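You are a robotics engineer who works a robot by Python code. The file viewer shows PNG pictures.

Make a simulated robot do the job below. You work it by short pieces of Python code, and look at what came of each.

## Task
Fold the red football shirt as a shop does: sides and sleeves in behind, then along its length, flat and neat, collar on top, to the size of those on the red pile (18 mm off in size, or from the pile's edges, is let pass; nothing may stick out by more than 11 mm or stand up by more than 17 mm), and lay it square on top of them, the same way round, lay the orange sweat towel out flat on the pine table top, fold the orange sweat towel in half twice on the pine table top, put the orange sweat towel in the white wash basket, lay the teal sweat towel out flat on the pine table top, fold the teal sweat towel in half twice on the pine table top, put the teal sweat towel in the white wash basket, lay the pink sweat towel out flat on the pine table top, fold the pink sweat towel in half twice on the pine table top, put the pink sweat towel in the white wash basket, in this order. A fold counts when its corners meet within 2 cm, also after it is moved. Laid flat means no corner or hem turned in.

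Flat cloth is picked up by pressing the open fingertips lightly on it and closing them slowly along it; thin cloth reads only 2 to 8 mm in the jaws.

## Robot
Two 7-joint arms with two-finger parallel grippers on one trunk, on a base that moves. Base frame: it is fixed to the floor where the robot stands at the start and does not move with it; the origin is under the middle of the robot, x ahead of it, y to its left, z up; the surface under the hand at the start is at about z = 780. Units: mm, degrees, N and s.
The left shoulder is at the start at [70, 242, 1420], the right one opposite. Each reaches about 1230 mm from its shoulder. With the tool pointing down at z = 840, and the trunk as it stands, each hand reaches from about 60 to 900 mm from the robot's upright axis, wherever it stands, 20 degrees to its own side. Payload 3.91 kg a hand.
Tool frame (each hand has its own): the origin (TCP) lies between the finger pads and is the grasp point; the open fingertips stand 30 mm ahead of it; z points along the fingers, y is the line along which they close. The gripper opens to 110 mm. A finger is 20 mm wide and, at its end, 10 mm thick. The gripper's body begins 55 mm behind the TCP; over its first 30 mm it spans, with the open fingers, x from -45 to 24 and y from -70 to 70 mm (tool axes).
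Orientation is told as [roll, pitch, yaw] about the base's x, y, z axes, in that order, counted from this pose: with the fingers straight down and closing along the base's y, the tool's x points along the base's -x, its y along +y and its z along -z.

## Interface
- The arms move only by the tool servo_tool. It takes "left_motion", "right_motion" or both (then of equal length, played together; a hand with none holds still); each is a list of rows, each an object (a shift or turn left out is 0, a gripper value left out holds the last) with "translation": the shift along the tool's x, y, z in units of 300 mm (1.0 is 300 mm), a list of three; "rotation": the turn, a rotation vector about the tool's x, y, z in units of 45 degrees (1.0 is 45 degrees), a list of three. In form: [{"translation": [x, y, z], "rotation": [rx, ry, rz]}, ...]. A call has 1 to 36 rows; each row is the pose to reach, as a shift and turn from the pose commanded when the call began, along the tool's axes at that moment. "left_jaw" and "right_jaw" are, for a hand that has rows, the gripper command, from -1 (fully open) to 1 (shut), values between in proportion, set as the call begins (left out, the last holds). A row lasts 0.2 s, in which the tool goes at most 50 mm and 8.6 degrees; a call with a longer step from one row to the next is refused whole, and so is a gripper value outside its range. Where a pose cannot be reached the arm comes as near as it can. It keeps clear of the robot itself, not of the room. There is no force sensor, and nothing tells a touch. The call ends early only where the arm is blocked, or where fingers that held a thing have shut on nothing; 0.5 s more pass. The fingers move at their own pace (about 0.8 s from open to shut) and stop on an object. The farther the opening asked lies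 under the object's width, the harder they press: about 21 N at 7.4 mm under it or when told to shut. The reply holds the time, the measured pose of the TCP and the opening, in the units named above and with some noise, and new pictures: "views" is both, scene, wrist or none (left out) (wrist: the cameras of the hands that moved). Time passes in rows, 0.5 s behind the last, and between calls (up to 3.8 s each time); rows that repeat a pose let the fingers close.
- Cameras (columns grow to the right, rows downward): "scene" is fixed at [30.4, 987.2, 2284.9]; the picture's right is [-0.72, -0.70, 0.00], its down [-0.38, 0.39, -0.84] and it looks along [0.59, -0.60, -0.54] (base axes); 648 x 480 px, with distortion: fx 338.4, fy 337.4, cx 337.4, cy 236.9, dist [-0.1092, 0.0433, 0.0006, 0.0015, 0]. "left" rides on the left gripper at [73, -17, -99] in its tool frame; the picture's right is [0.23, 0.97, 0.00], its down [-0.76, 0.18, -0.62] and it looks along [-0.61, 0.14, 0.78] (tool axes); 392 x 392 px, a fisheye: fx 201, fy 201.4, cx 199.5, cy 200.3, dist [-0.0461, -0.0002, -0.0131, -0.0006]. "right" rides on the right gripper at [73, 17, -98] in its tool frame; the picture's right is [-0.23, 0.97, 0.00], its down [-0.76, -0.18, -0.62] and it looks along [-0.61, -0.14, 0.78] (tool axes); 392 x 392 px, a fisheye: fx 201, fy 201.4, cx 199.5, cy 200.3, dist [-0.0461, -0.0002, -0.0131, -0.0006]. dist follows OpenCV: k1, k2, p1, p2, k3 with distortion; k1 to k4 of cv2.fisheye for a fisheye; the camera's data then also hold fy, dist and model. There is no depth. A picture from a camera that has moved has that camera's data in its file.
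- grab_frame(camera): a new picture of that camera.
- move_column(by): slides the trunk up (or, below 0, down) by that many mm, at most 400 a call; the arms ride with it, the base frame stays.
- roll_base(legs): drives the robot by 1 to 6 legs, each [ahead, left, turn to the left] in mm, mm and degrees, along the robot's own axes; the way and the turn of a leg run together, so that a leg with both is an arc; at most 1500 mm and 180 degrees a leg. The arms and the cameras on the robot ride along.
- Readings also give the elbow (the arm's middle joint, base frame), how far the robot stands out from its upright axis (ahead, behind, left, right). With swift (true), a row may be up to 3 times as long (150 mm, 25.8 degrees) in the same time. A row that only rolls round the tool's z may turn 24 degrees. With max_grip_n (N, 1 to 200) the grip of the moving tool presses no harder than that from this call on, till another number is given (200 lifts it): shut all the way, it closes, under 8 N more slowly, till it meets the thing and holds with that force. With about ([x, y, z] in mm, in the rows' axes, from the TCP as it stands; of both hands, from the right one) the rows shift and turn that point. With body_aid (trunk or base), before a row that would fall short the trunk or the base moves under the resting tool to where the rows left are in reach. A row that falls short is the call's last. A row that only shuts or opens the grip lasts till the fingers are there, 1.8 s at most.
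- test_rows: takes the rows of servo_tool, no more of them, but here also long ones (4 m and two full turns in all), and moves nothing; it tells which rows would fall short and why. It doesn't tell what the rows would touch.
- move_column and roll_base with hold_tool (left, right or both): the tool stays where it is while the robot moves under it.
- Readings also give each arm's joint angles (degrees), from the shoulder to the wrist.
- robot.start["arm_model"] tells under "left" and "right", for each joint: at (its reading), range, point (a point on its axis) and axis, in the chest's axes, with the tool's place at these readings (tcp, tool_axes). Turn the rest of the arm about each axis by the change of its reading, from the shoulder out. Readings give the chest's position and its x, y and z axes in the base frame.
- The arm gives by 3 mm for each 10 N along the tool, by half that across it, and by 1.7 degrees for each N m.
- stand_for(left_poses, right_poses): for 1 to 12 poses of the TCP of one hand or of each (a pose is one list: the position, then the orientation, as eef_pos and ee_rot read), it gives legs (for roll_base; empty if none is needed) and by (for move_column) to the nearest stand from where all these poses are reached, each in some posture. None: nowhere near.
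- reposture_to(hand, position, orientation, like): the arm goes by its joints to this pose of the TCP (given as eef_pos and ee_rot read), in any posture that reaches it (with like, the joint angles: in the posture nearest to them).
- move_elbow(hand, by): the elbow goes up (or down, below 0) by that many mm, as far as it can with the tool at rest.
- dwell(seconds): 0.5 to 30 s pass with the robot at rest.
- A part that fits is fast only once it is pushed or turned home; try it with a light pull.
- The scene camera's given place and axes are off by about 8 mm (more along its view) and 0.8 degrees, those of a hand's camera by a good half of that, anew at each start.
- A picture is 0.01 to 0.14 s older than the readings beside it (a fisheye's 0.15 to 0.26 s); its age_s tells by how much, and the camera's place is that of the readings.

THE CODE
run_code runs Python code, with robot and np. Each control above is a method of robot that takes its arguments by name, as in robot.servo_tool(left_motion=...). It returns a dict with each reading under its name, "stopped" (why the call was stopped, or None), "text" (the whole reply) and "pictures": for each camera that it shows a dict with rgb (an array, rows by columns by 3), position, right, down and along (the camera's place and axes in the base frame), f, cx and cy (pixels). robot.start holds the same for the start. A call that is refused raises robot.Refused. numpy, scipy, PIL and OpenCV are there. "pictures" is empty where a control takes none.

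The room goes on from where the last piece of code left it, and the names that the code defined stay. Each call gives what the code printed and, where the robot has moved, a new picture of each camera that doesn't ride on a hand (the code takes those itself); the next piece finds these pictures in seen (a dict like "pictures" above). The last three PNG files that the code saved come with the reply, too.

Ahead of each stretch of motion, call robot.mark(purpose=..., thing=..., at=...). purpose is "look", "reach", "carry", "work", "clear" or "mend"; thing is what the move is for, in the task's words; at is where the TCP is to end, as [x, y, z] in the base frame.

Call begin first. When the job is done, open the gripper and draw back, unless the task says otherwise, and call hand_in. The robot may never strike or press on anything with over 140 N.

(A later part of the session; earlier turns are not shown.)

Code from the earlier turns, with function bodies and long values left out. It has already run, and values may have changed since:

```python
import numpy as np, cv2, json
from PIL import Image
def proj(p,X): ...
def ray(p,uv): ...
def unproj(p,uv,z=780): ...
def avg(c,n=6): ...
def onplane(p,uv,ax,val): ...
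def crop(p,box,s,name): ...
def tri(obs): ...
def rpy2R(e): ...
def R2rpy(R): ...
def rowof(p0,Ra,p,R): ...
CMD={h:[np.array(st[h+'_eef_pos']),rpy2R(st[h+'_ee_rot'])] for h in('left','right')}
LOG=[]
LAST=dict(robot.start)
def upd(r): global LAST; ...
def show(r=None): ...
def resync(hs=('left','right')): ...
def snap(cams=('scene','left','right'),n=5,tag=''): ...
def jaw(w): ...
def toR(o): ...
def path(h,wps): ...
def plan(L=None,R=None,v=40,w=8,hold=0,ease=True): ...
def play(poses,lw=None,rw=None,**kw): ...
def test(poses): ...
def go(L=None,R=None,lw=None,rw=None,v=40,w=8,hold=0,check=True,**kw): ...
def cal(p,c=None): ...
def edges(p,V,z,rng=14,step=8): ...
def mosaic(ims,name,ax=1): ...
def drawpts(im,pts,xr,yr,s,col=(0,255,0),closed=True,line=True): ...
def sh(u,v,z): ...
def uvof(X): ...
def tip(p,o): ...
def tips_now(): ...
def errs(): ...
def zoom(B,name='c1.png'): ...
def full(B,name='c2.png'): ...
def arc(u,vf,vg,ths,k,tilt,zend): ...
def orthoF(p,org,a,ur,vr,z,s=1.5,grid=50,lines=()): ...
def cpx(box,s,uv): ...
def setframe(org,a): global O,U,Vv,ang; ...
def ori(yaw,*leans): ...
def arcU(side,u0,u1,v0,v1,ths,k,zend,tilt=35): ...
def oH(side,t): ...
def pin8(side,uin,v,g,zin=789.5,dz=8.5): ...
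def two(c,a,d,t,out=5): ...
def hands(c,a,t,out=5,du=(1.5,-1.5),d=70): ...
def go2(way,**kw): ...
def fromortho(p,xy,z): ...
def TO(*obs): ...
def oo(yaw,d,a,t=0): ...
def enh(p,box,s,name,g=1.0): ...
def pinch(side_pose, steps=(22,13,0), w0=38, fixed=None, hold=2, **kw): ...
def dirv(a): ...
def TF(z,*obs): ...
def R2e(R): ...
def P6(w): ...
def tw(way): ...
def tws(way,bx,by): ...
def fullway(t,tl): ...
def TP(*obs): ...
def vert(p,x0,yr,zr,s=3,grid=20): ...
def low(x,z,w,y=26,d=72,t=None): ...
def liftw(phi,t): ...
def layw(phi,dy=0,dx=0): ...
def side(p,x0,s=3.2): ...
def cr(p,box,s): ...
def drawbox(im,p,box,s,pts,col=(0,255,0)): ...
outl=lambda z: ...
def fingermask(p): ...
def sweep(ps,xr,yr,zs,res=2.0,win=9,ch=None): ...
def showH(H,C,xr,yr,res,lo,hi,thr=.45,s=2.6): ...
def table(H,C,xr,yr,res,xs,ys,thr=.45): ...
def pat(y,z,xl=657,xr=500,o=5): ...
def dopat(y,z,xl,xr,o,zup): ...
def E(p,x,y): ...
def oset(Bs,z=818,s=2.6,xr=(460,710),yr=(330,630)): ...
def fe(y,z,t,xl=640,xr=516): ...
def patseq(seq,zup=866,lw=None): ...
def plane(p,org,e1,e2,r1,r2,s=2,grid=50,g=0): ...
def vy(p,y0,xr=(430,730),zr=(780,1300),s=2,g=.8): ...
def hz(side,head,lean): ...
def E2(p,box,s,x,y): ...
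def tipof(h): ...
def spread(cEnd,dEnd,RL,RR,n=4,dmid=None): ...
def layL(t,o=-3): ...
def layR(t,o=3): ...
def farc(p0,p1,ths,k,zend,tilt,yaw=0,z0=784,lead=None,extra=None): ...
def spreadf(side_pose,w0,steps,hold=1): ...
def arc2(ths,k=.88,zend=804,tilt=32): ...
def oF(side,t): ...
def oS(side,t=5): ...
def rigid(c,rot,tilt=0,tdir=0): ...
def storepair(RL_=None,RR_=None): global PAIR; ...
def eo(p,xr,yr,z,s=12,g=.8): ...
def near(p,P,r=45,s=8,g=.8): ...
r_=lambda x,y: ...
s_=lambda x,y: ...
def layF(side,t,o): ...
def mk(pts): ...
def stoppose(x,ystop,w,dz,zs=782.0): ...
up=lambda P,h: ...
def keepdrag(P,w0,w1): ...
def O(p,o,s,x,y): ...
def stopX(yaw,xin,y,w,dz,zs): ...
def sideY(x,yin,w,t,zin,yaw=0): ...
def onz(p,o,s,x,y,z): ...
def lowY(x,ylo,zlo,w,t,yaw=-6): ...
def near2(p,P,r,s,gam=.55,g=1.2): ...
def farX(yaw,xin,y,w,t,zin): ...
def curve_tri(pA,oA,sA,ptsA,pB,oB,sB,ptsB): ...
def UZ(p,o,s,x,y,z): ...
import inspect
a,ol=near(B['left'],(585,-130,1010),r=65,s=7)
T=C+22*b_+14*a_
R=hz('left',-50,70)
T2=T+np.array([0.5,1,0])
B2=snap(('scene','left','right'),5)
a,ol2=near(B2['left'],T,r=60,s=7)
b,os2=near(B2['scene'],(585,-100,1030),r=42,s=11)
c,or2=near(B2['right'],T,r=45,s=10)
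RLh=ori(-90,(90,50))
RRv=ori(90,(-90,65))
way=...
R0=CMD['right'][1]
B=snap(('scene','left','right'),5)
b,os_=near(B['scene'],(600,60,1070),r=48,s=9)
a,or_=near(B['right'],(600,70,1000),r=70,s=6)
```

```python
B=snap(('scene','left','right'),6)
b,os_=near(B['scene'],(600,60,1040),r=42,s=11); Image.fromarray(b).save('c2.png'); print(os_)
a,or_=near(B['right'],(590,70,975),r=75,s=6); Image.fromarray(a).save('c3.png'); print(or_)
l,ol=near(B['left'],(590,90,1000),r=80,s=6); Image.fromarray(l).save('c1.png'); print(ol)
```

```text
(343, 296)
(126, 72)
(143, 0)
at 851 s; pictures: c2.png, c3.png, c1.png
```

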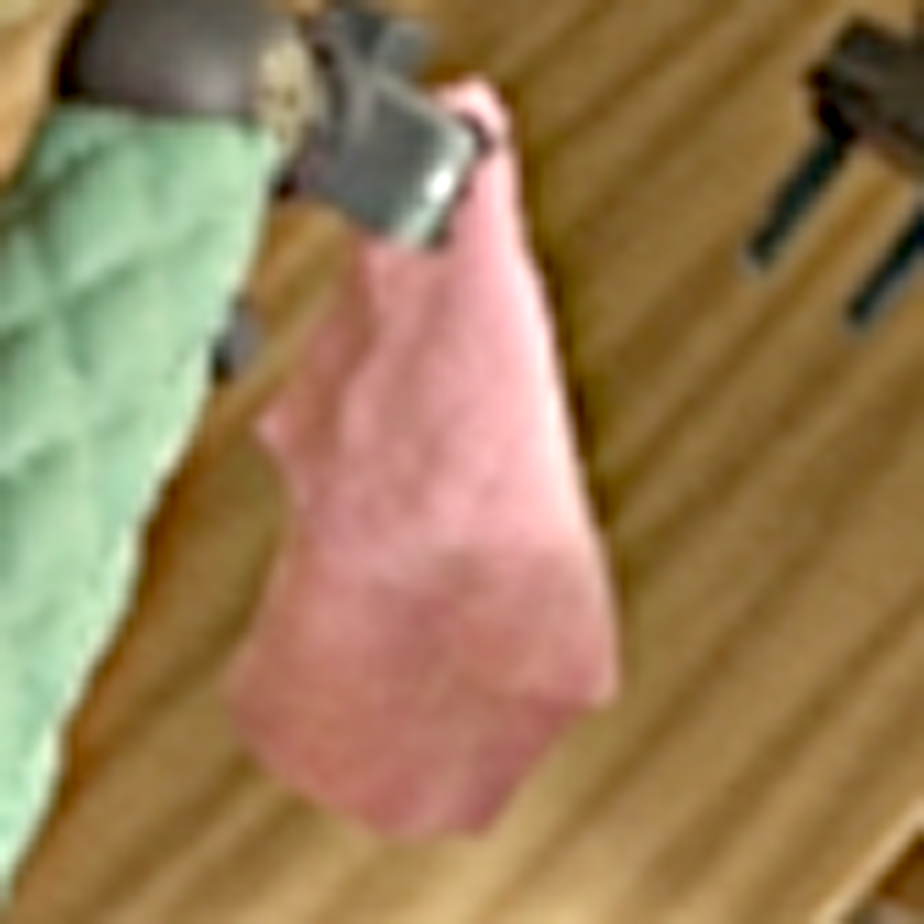

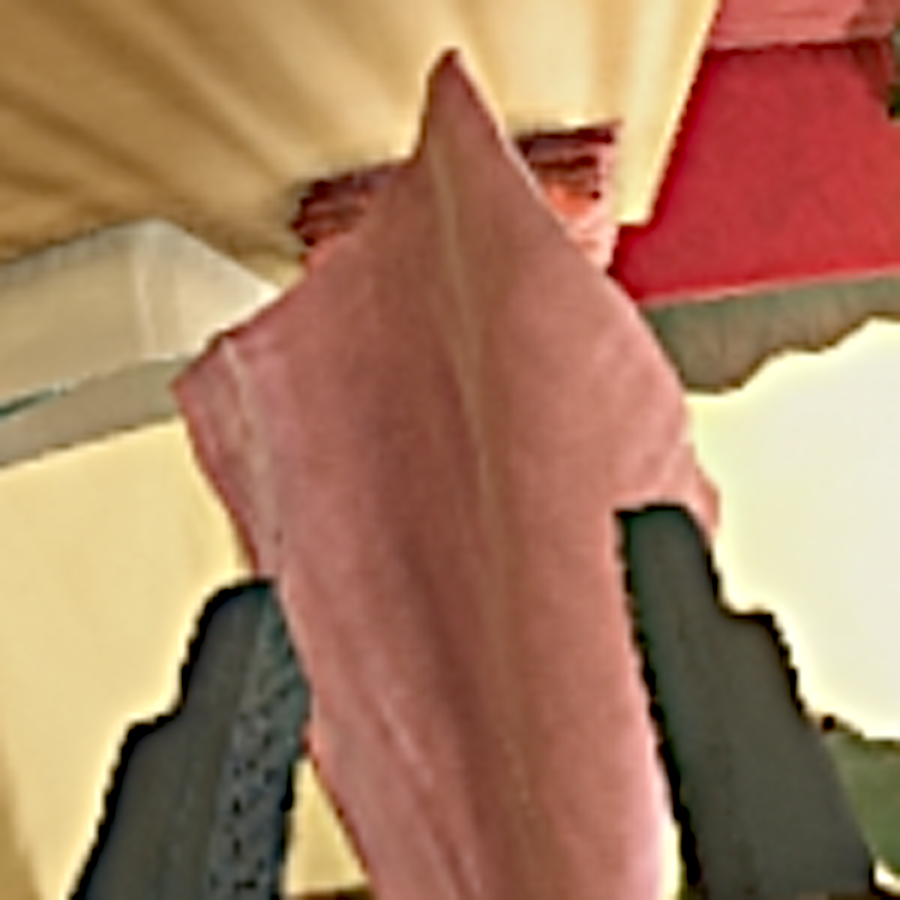

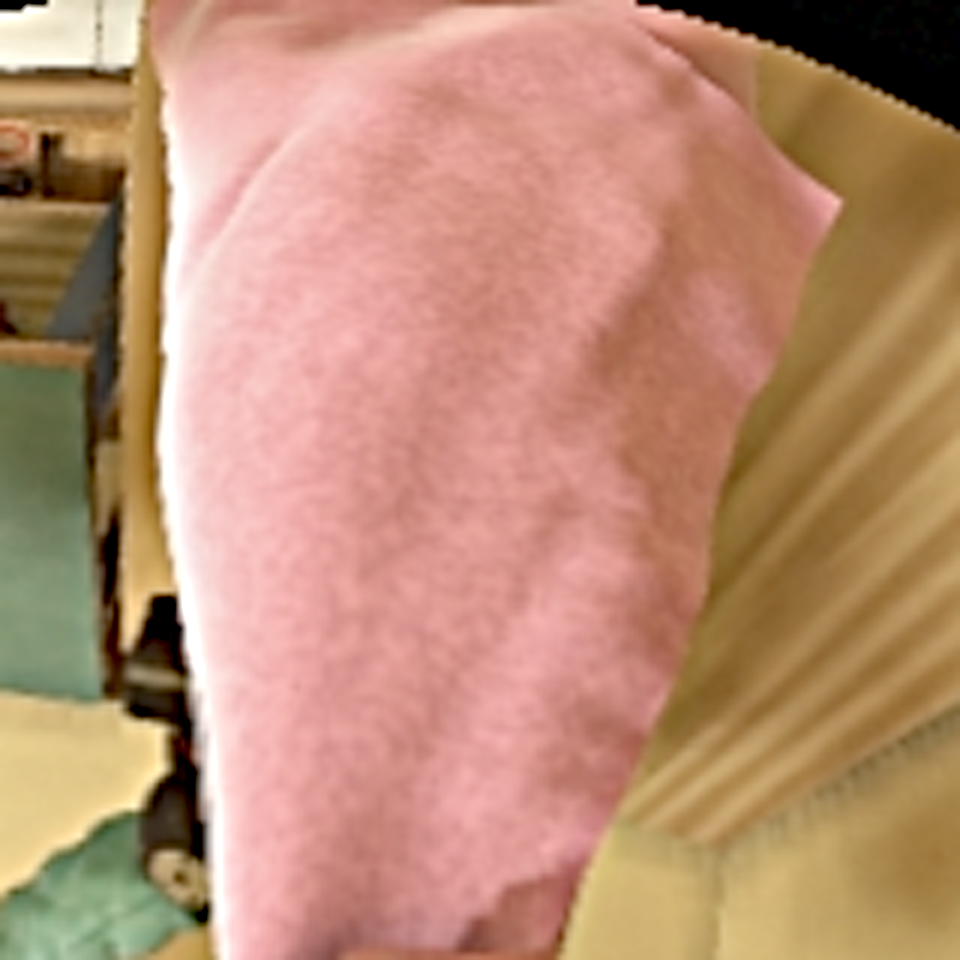

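```python
H=tipof('left')
for n,o in [('low',(O(B['right'],or_,6,448,48),O(B['scene'],os_,11,485,835))),
            ('near',(O(B['right'],or_,6,718,505),O(B['scene'],os_,11,612,700))),
            ('near2',(O(B['right'],or_,6,714,530),O(B['scene'],os_,11,612,700))),
            ('short',(O(B['left'],ol,6,843,203),O(B['scene'],os_,11,255,428))),
            ('bend',(O(B['right'],or_,6,172,385),O(B['scene'],os_,11,225,690)))]:
    X,e=TP(*o); print(n,X,e,np.linalg.norm(X-H))
curve_tri(B['right'],or_,6,[(700,470),(685,400),(655,340),(610,275),(560,215),(505,135)],B['scene'],os_,11,[(612,700),(585,715),(550,750),(515,790),(485,835)])
curve_tri(B['right'],or_,6,[(655,730),(668,800),(675,880)],B['scene'],os_,11,[(618,690),(610,600),(590,510),(565,400),(545,310),(520,220)])
```

```text
low [563.1  68.9 834.3] 0.3 444.1478470059267
near [ 504.1   88.2 1005.2] 1.0 287.16561423680236
near2 [ 504.    93.2 1012.9] 2.1 279.6330631381061
short [ 678.5  107.1 1047.3] 1.1 240.86915535202928
bend [680.7 129.6 912.9] 5.5 371.50109017336683
(700, 470) [584. 716.] (array([509.7,  94.3, 993.2]), np.float64(0.0))
(685, 400) [612. 700.] (array([514.1,  63.9, 970.1]), np.float64(0.2))
(655, 340) [612. 700.] (array([521.1,  50.5, 950.9]), np.float64(0.3))
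(610, 275) [603. 705.] (array([530.7,  40.7, 929.8]), np.float64(0.0))
(560, 215) [577. 723.] (array([541.4,  41.2, 908.3]), np.float64(0.0))
(505, 135) [551. 749.] (array([552.2,  40.8, 879.3]), np.float64(0.0))
(655, 730) [589. 506.] (array([ 541.2,   63.1, 1072.7]), np.float64(0.3))
(668, 800) [583. 478.] (array([ 540.2,   73.5, 1099.5]), np.float64(0.3))
(675, 880) [572. 432.] (array([ 542.4,   82.3, 1131.8]), np.float64(0.1))
at 851 s; pictures: none, as the robot has not moved
```

```python
B=snap(('scene','left','right'),20)
def enh(p,x0,y0,w,h,s,lo=5,hi=99,ch=1,g=1.0):
    im=p['rgb'][y0:y0+h,x0:x0+w].astype(np.float32); im=cv2.resize(im,None,fx=s,fy=s,interpolation=cv2.INTER_LANCZOS4)
    m=(im[...,0]>im[...,1]*1.25)&(im[...,2]>im[...,1]*.75)
    v=im.mean(2); v=v+g*(v-cv2.GaussianBlur(v,(0,0),s*2.5)); a,b=np.percentile(v[m],lo),np.percentile(v[m],hi)
    o=np.clip((v-a)/(b-a),0,1)*235+10; out=np.repeat(o[...,None],3,2); out[~m]=im[~m]*.6
    return out.astype(np.uint8)
Image.fromarray(enh(B['scene'],358,325,46,50,18,1,97)).save('c1.png')
Image.fromarray(enh(B['left'],150,0,130,70,9,1,92)).save('c2.png')
Image.fromarray(enh(B['right'],145,72,115,160,6,1,97)).save('c3.png')
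```

```text
at 854 s; pictures: c1.png, c2.png, c3.png
```

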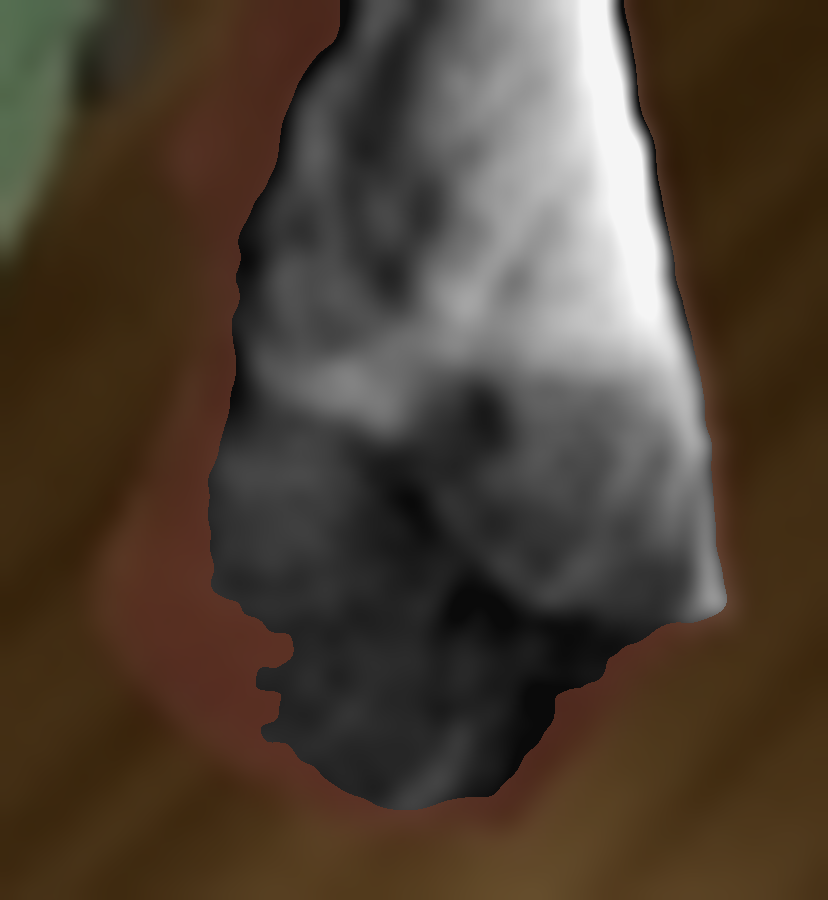

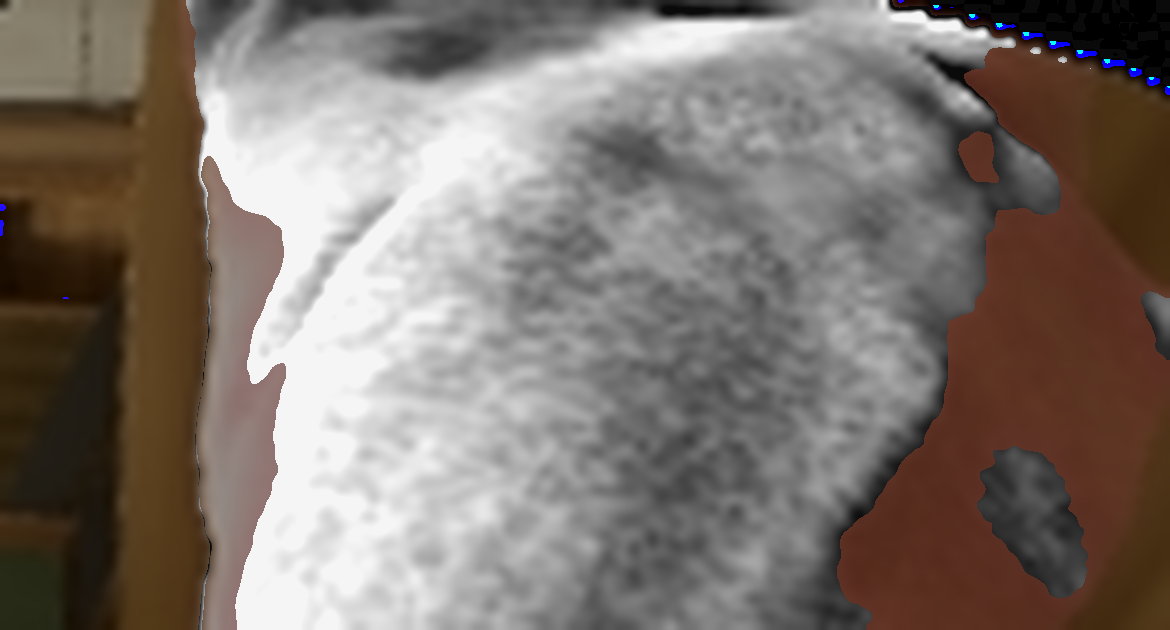

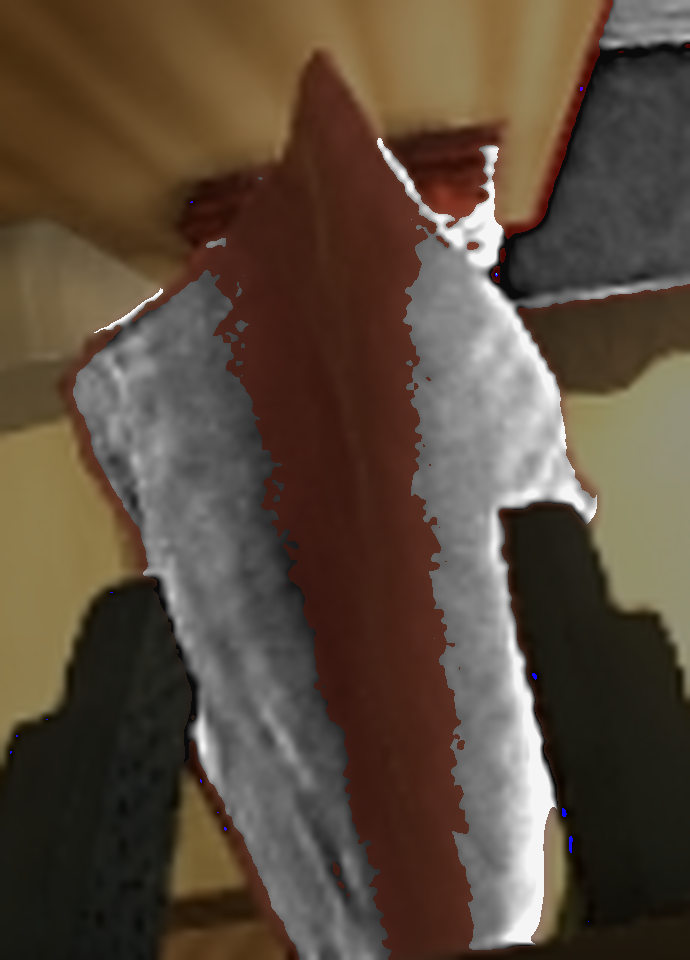

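```python
print([(j.get('range')) for j in robot.start['arm_model']['left']['joints']] if 'joints' in robot.start['arm_model']['left'] else robot.start['arm_model']['left'].keys())
for yaw,ld,la in [(-90,90,20),(-90,90,0),(-45,135,20),(0,180,20),(0,135,30),(30,135,35),(60,135,40),(90,90,50),(90,135,50),(-150,90,40),(-200,90,40),(-230,90,40)]:
    R=ori(yaw,(ld,la)); mid=ori((yaw-90)/2,((ld+90)/2,(la+50)/2))
    ps=plan([tip((610,100,1265),mid),tip((620,90,1255),R)],None,40,8,0); print(yaw,ld,la,test(ps)[:200])
for y in (100,120,140,160):
    p=cal(B['scene']); 
    for z in (1020,):
        pass
for z in (960,980,1000,1020): print(z,UZ(B['scene'],(358,325),18,540,605,z),UZ(B['scene'],(358,325),18,400,450,z+50))
```

```text
dict_keys(['at', 'range', 'point', 'axis', 'slides', 'tcp', 'tool_axes'])
-90 90 20 left hand would fall short: row 6, 7, 8, 9, 10, 11, 12, 13, 14, 15, 16 (row 6: joint 4 at its end (1 is at the shoulder); short by 5.0 mm and 9.0 degrees; the last pose is in reach with the trunk move
-90 90 0 left hand would fall short: row 5, 6, 7, 8, 9, 10, 11, 12, 13, 14, 15, 16 (row 5: joint 4 at its end (1 is at the shoulder); short by 3.0 mm and 7.0 degrees; the last pose is in reach with the trunk m
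-45 135 20 left hand would fall short: row 5, 6, 7, 8, 9, 10, 11, 12, 13, 14, 15, 16, 17, 18, 19, 20 (row 5: joint 4 at its end (1 is at the shoulder); short by 3.0 mm and 5.0 degrees; another posture of the arm
0 180 20 left hand would fall short: row 5, 6, 7, 8, 9, 10, 11, 12, 13, 14, 15, 16, 17, 18, 19, 20, 21, 22, 23, 24, 25 (row 5: joint 4 at its end (1 is at the shoulder); short by 4.0 mm and 7.0 degrees; anothe
0 135 30 left hand would fall short: row 6, 7, 8, 9, 10, 11, 12, 13, 14, 15, 16, 17, 18, 19, 20, 21, 22, 23, 24, 25 (row 6: joint 4 at its end (1 is at the shoulder); short by 5.0 mm and 10.0 degrees; another 
30 135 35 left hand would fall short: row 6, 7, 8, 9, 10, 11, 12, 13, 14, 15, 16, 17, 18, 19, 20, 21, 22, 23, 24 (row 6: joint 4 at its end (1 is at the shoulder); short by 4.0 mm and 8.0 degrees; another postu
60 135 40 left hand would fall short: row 6, 7, 8, 9, 10, 11, 12, 13, 14, 15, 16, 17, 18, 19, 20, 21, 22, 23, 24 (row 6: joint 4 at its end (1 is at the shoulder); short by 2.0 mm and 6.0 degrees; another postu
90 90 50 left hand would fall short: row 9, 10, 11, 12, 24 (row 9: joint 4 at its end (1 is at the shoulder); short by 2.0 mm and 8.0 degrees; another posture of the arm reaches the last pose; with body_aid th
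90 135 50 every row is in reach
-150 90 40 left hand would fall short: row 6, 7, 8, 9, 10, 11, 12, 13, 14 (row 6: joint 4 at its end (1 is at the shoulder); short by 3.0 mm and 6.0 degrees; another posture of the arm reaches the last pose; wit
-200 90 40 left hand would fall short: row 8 (row 8: joint 4 at its end (1 is at the shoulder); short by 2.0 mm and 4.0 degrees; another posture of the arm reaches the last pose; with body_aid the robot looks fo
-230 90 40 every row is in reach
960 [558.12030417  86.59677226 960.        ] [ 593.74034503  106.59896598 1010.        ]
980 [550.13473082 100.10981791 980.        ] [ 584.88054737  120.32874997 1030.        ]
1000 [ 542.14915747  113.62286355 1000.        ] [ 576.0207497   134.05853397 1050.        ]
1020 [ 534.16358412  127.1359092  1020.        ] [ 567.16095203  147.78831796 1070.        ]
at 854 s; pictures: scene
```

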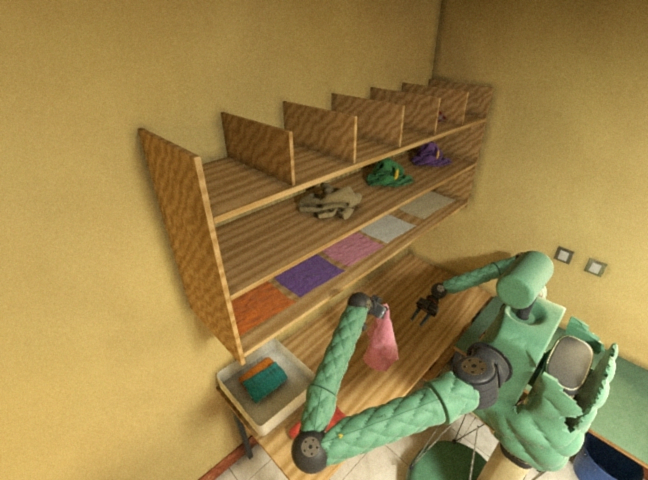

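```python
def ray_y(p,o,s,x,y,ys):
    a=UZ(p,o,s,x,y,500.); b=np.array(cal(p)['position'],float) if isinstance(cal(p),dict) else None
    return a,b
print(type(cal(B['right'])), cal(B['right']).keys() if isinstance(cal(B['right']),dict) else '')
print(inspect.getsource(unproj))
```

```text
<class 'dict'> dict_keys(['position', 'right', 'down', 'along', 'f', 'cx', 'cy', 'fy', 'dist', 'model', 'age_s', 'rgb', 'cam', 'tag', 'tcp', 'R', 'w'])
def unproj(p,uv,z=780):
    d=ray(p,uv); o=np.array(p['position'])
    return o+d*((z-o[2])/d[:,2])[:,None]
at 854 s; pictures: none, as the robot has not moved
```

```python
im=cv2.resize(B['scene']['rgb'][310:380,350:410],None,fx=14,fy=14,interpolation=cv2.INTER_LANCZOS4).astype(np.float32)
im=im+1.0*(im-cv2.GaussianBlur(im,(0,0),30)); im=np.clip(im,0,255).astype(np.uint8); im0=im.copy()
pr=cal(B['right']); o=np.array(pr['position'])
for q,col in [((718,505),(0,255,0)),((610,275),(0,255,255)),((448,48),(255,255,0)),((172,385),(0,0,255))]:
    d=ray(pr,np.array([(np.array(q,float)+np.array(or_)*6+.5)/6-.5]))[0]
    for y in range(0,201,25):
        X=o+d*(y-o[1])/d[1]; uv=(proj(cal(B['scene']),X[None])[0]+.5-np.array([350,310]))*14
        cv2.circle(im,tuple(uv.astype(int).tolist()),3,col,-1); cv2.putText(im,str(y),tuple((uv+4).astype(int).tolist()),0,.4,col,1)
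        if y in(50,100,150): print(q,X.round(),np.linalg.norm(X-H).round())
mosaic([im0,im],'c1.png')
```

```text
(718, 505) [ 511.   50. 1004.] 291.0
(718, 505) [ 505.  100. 1006.] 285.0
(718, 505) [ 499.  150. 1008.] 288.0
(610, 275) [530.  50. 928.] 359.0
(610, 275) [526. 100. 920.] 363.0
(610, 275) [523. 150. 912.] 373.0
(448, 48) [563.  50. 842.] 439.0
(448, 48) [564. 100. 822.] 454.0
(448, 48) [565. 150. 802.] 476.0
(172, 385) [671.  50. 933.] 354.0
(172, 385) [687. 100. 925.] 360.0
(172, 385) [702. 150. 918.] 374.0
at 854 s; pictures: c1.png
```

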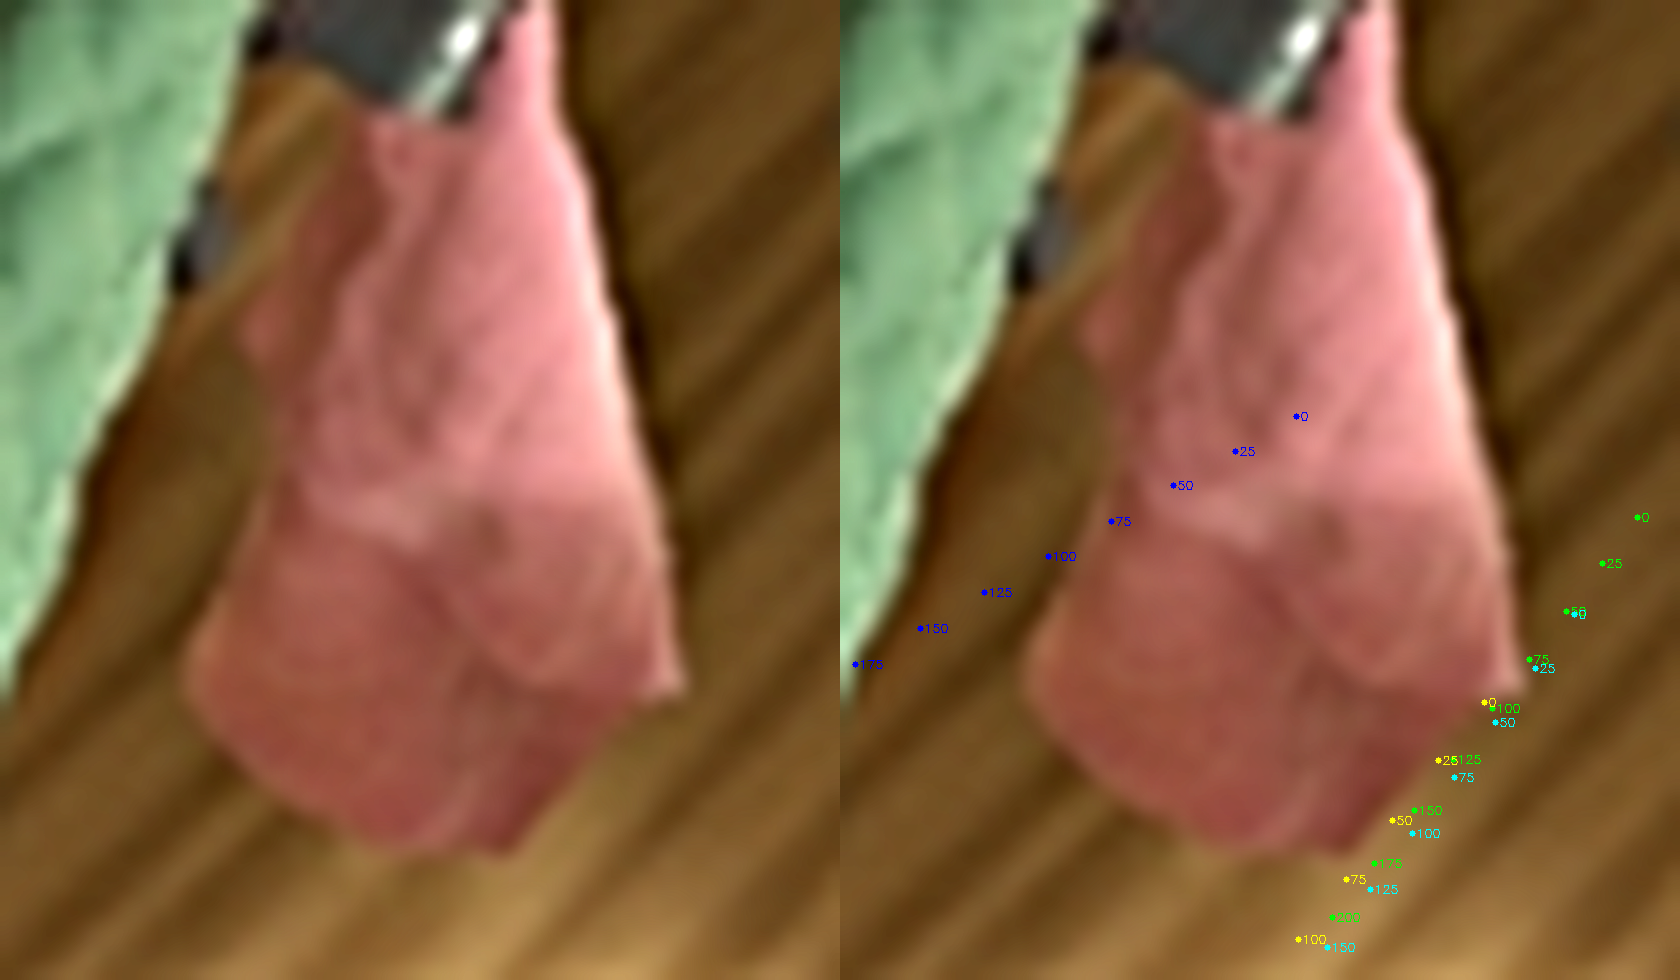

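```python
for (x,y,z) in [(640,0,1245),(640,-60,1245),(620,-120,1245)]:
  for yaw,ld,la in [(-90,90,20),(-90,90,0),(-30,120,15),(20,120,15),(-150,90,15)]:
    R=ori(yaw,(ld,la)); mid=ori((yaw-90)/2,((ld+90)/2,(la+50)/2+8))
    ps=plan([tip((630,(y+110)/2-25,1255),mid),tip((x,y,z),R)],None,40,8,0); print((x,y,z),yaw,ld,la,test(ps)[:230])
print(robot.start['arm_model']['left']['range'])
```

```text
(640, 0, 1245) -90 90 20 left hand would fall short: row 6, 7, 8, 9, 10, 11, 12, 13, 14, 15, 16, 17 (row 6: joint 4 at its end (1 is at the shoulder); short by 5.0 mm and 5.0 degrees; the last pose is in reach with the trunk moved by -150.0 mm; with body_
(640, 0, 1245) -90 90 0 left hand would fall short: row 6, 7, 8, 9, 10, 11, 12, 13, 14, 15, 16, 17, 18 (row 6: joint 4 at its end (1 is at the shoulder); short by 9.0 mm and 8.0 degrees; the last pose is in reach with the trunk moved by -50.0 mm; with bo
(640, 0, 1245) -30 120 15 left hand would fall short: row 6, 7, 8, 9, 10, 11, 12, 13, 14, 15, 16, 17, 18, 19, 20, 21, 22 (row 6: joint 4 at its end (1 is at the shoulder); short by 8.0 mm and 8.0 degrees; another posture of the arm reaches the last pose; w
(640, 0, 1245) 20 120 15 left hand would fall short: row 6, 7, 8, 9, 10, 11, 12, 13, 14, 15, 16, 17, 18, 19, 20, 21, 22, 23, 24, 25 (row 6: joint 4 at its end (1 is at the shoulder); short by 5.0 mm and 5.0 degrees; another posture of the arm reaches the 
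(640, 0, 1245) -150 90 15 left hand would fall short: row 6, 7, 8, 9, 10, 11, 12, 13, 14 (row 6: joint 4 at its end (1 is at the shoulder); short by 4.0 mm and 3.0 degrees; another posture of the arm reaches the last pose; with body_aid the robot looks for
(640, -60, 1245) -90 90 20 left hand would fall short: row 6, 7, 8, 9, 10, 11, 12, 13, 14, 15, 16, 17 (row 6: joint 4 at its end (1 is at the shoulder); short by 7.0 mm and 5.0 degrees; another posture of the arm reaches the last pose; with body_aid the rob
(640, -60, 1245) -90 90 0 left hand would fall short: row 6, 7, 8, 9, 10, 11, 12, 13, 14, 15, 16, 17, 18 (row 6: joint 4 at its end (1 is at the shoulder); short by 11.0 mm and 8.0 degrees; another posture of the arm reaches the last pose; with body_aid th
(640, -60, 1245) -30 120 15 left hand would fall short: row 6, 7, 8, 9, 10, 11, 12, 13, 14, 15, 16, 17, 18, 19, 20, 21, 22 (row 6: joint 4 at its end (1 is at the shoulder); short by 10.0 mm and 8.0 degrees; another posture of the arm reaches the last pose; 
(640, -60, 1245) 20 120 15 left hand would fall short: row 6, 7, 8, 9, 10, 11, 12, 13, 14, 15, 16, 17, 18, 19, 20, 21, 22, 23, 24, 25 (row 6: joint 4 at its end (1 is at the shoulder); short by 6.0 mm and 6.0 degrees; another posture of the arm reaches the 
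(640, -60, 1245) -150 90 15 left hand would fall short: row 6, 7, 8, 9, 10, 11, 12, 13 (row 6: joint 4 at its end (1 is at the shoulder); short by 5.0 mm and 3.0 degrees; another posture of the arm reaches the last pose; with body_aid the robot looks for a p
(620, -120, 1245) -90 90 20 left hand would fall short: row 6, 7, 8, 9, 10, 11, 12, 13, 14, 15, 16, 17 (row 6: joint 4 at its end (1 is at the shoulder); short by 6.0 mm and 4.0 degrees; another posture of the arm reaches the last pose; with body_aid the rob
(620, -120, 1245) -90 90 0 left hand would fall short: row 6, 7, 8, 9, 10, 11, 12, 13, 14, 15, 16, 17, 18 (row 6: joint 4 at its end (1 is at the shoulder); short by 11.0 mm and 7.0 degrees; another posture of the arm reaches the last pose; with body_aid th
(620, -120, 1245) -30 120 15 left hand would fall short: row 6, 7, 8, 9, 10, 11, 12, 13, 14, 15, 16, 17, 18, 19, 20, 21, 22 (row 6: joint 4 at its end (1 is at the shoulder); short by 11.0 mm and 8.0 degrees; another posture of the arm reaches the last pose; 
(620, -120, 1245) 20 120 15 left hand would fall short: row 6, 7, 8, 9, 10, 11, 12, 13, 14, 15, 16, 17, 18, 19, 20, 21, 22, 23, 24, 25 (row 6: joint 4 at its end (1 is at the shoulder); short by 5.0 mm and 4.0 degrees; another posture of the arm reaches the 
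(620, -120, 1245) -150 90 15 left hand would fall short: row 6, 7, 8, 9, 10, 11, 12, 13 (row 6: joint 4 at its end (1 is at the shoulder); short by 3.0 mm and 2.0 degrees; another posture of the arm reaches the last pose; with body_aid the robot looks for a p
[[-66.0, 170.0], [-23.0, 147.0], [-147.0, 147.0], [2.0, 144.0], [-164.0, 164.0], [-115.0, 115.0], [-172.0, 172.0]]
at 854 s; pictures: scene
```

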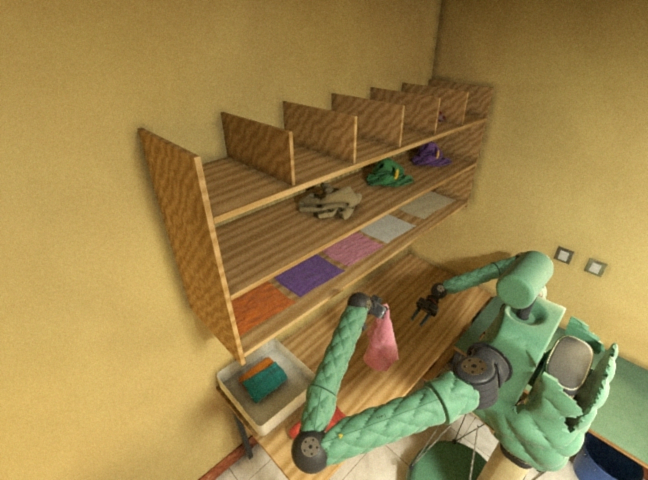

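```python
M=robot.start['arm_model']['left']
for k in M: print(k,np.round(np.array(M[k],float),2).tolist() if k!='slides' else M[k])
print([k for k in LAST if 'chest' in k], [LAST[k] for k in LAST if 'chest' in k])
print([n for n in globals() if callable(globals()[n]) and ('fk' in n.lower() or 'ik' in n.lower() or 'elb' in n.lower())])
```

```text
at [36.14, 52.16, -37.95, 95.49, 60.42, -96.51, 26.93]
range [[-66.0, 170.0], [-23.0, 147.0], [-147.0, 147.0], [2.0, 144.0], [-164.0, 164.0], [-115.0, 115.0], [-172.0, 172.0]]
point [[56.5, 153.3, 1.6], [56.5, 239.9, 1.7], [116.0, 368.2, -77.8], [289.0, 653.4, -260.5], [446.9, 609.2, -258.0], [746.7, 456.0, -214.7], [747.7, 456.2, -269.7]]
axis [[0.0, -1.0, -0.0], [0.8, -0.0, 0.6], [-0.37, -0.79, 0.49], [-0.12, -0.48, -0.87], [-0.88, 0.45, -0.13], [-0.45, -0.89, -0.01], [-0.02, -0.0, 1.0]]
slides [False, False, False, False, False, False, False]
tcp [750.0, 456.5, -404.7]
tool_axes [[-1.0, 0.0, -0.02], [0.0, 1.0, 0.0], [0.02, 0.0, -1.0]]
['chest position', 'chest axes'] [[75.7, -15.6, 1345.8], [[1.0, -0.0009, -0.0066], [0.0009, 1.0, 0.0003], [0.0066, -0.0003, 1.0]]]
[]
at 854 s; pictures: none, as the robot has not moved
```

```python
R0=np.diag([-1.,1.,-1.])
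show()
old=[p for p in LOG if p['cam']=='scene']
B=snap(('scene','left','right'),8)
a=old[-5]['rgb'].astype(float); b=B['scene']['rgb'].astype(float)
d=np.abs(cv2.GaussianBlur(a,(0,0),1)-cv2.GaussianBlur(b,(0,0),1)).max(2)
Image.fromarray(cv2.resize(np.concatenate([B['scene']['rgb'],np.repeat(np.clip(d*5,0,255).astype(np.uint8)[...,None],3,2)],1),None,fx=1.4,fy=1.4)).save('c1.png')
print(CMD['left'][1].round(2),ori(-90,(90,50)).round(2))
```

```text
left [599.4, 130.7, 1294.1] [0.3, -49.9, -90.0] w 3.0 cmd [ 600.   133.  1294.3] [ -0. -50. -90.] elb [377.0, 710.0, 1287.0] q [71.4, 66.3, -58.6, 135.9, 113.9, -58.6, -24.6]
right [574.5, -189.7, 1012.6] [0.2, -65.2, 89.7] w 43.5 cmd [ 575.  -187.2 1012.7] [  0. -65.  90.] elb [289.0, -761.0, 1215.0] q [46.8, 72.0, -75.3, 130.0, 124.2, -31.8, -71.7]
t 847.0 stopped None base [68.0, -12.7, -0.0] chest [75.7, -15.6, 1345.8]
[[-0.    1.   -0.  ]
 [ 0.64  0.   -0.77]
 [-0.77 -0.   -0.64]] [[-0.    1.   -0.  ]
 [ 0.64  0.   -0.77]
 [-0.77 -0.   -0.64]]
at 854 s; pictures: c1.png
```

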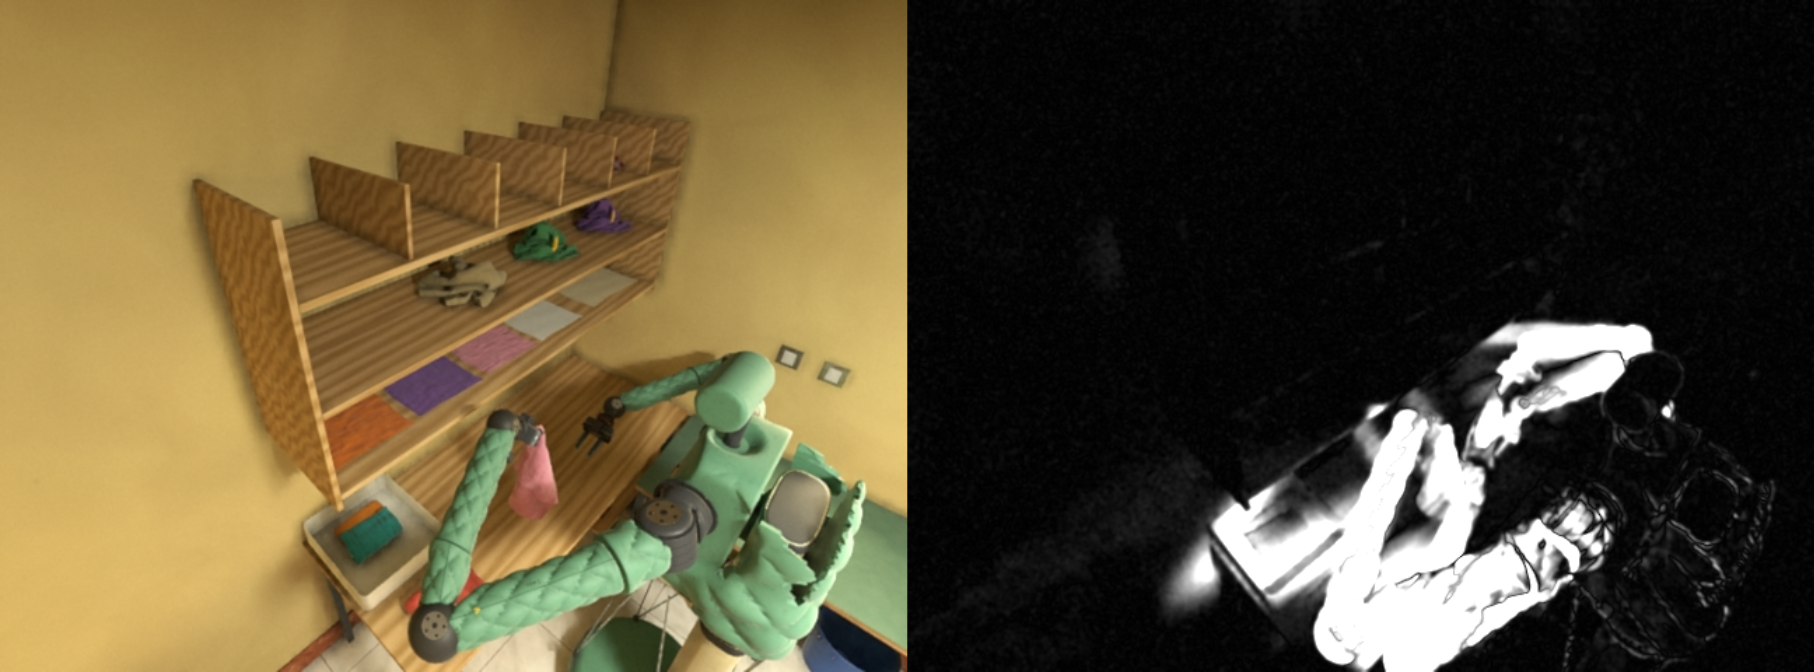

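```python
for (x,y,z) in [(610,110,1260),(620,60,1255),(620,0,1255)]:
  for yaw,ld,la in [(-90,90,20),(-90,90,0),(-30,120,15),(20,120,15),(-150,90,15)]:
    R=ori(yaw,(ld,la)); 
    ps=plan([tip((x,y,z),R)],None,40,8,0); print((x,y,z),yaw,ld,la,test(ps)[:130])
```

```text
(610, 110, 1260) -90 90 20 every row is in reach
(610, 110, 1260) -90 90 0 every row is in reach
(610, 110, 1260) -30 120 15 every row is in reach
(610, 110, 1260) 20 120 15 every row is in reach
(610, 110, 1260) -150 90 15 every row is in reach
(620, 60, 1255) -90 90 20 every row is in reach
(620, 60, 1255) -90 90 0 every row is in reach
(620, 60, 1255) -30 120 15 every row is in reach
(620, 60, 1255) 20 120 15 every row is in reach
(620, 60, 1255) -150 90 15 every row is in reach
(620, 0, 1255) -90 90 20 every row is in reach
(620, 0, 1255) -90 90 0 every row is in reach
(620, 0, 1255) -30 120 15 every row is in reach
(620, 0, 1255) 20 120 15 every row is in reach
(620, 0, 1255) -150 90 15 every row is in reach
at 854 s; pictures: scene
```

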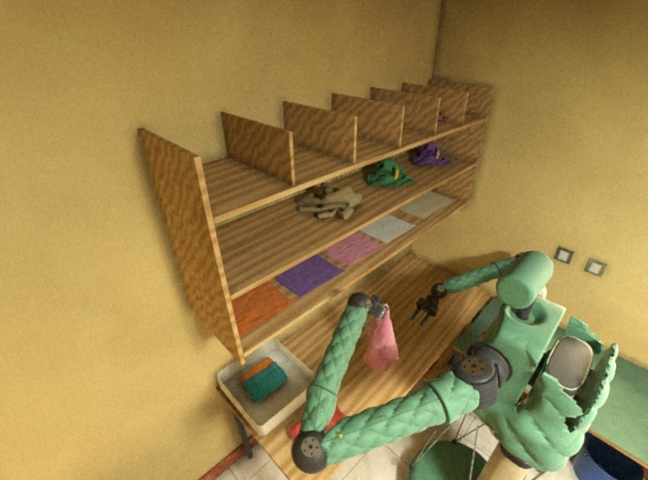

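```python
robot.mark(purpose='work',thing='pink sweat towel',at=[605.,110.,1310.])
go(L=[tip((605,110,1280),ori(-60,(100,0)))],w=7)
upd(robot.dwell(seconds=2))
show()
B=snap(('scene','left','right'),8); full(B,'c1.png')
b,os_=near(B['scene'],(600,80,1060),r=42,s=11); Image.fromarray(b).save('c2.png'); print(os_)
a,or_=near(B['right'],(590,70,975),r=75,s=6); Image.fromarray(a).save('c3.png'); print(or_)
```

```text
left [605.0, 107.0, 1310.1] [0.2, 0.1, -59.9] w 3.0 cmd [ 605.  110. 1310.] [  0.   0. -60.] elb [535.0, 592.0, 1390.9] q [94.9, 46.2, -74.3, 131.4, 105.0, -102.1, 27.3]
right [574.8, -190.5, 1012.3] [0.2, -65.2, 89.7] w 43.5 cmd [ 575.  -187.2 1012.7] [  0. -65.  90.] elb [289.0, -761.0, 1215.0] q [46.8, 72.0, -75.3, 130.1, 124.1, -31.7, -71.6]
t 858.9 stopped None base [68.0, -12.7, -0.0] chest [76.8, -17.1, 1345.7]
(341, 296)
(126, 72)
at 859 s; pictures: scene, c1.png, c2.png, c3.png
```

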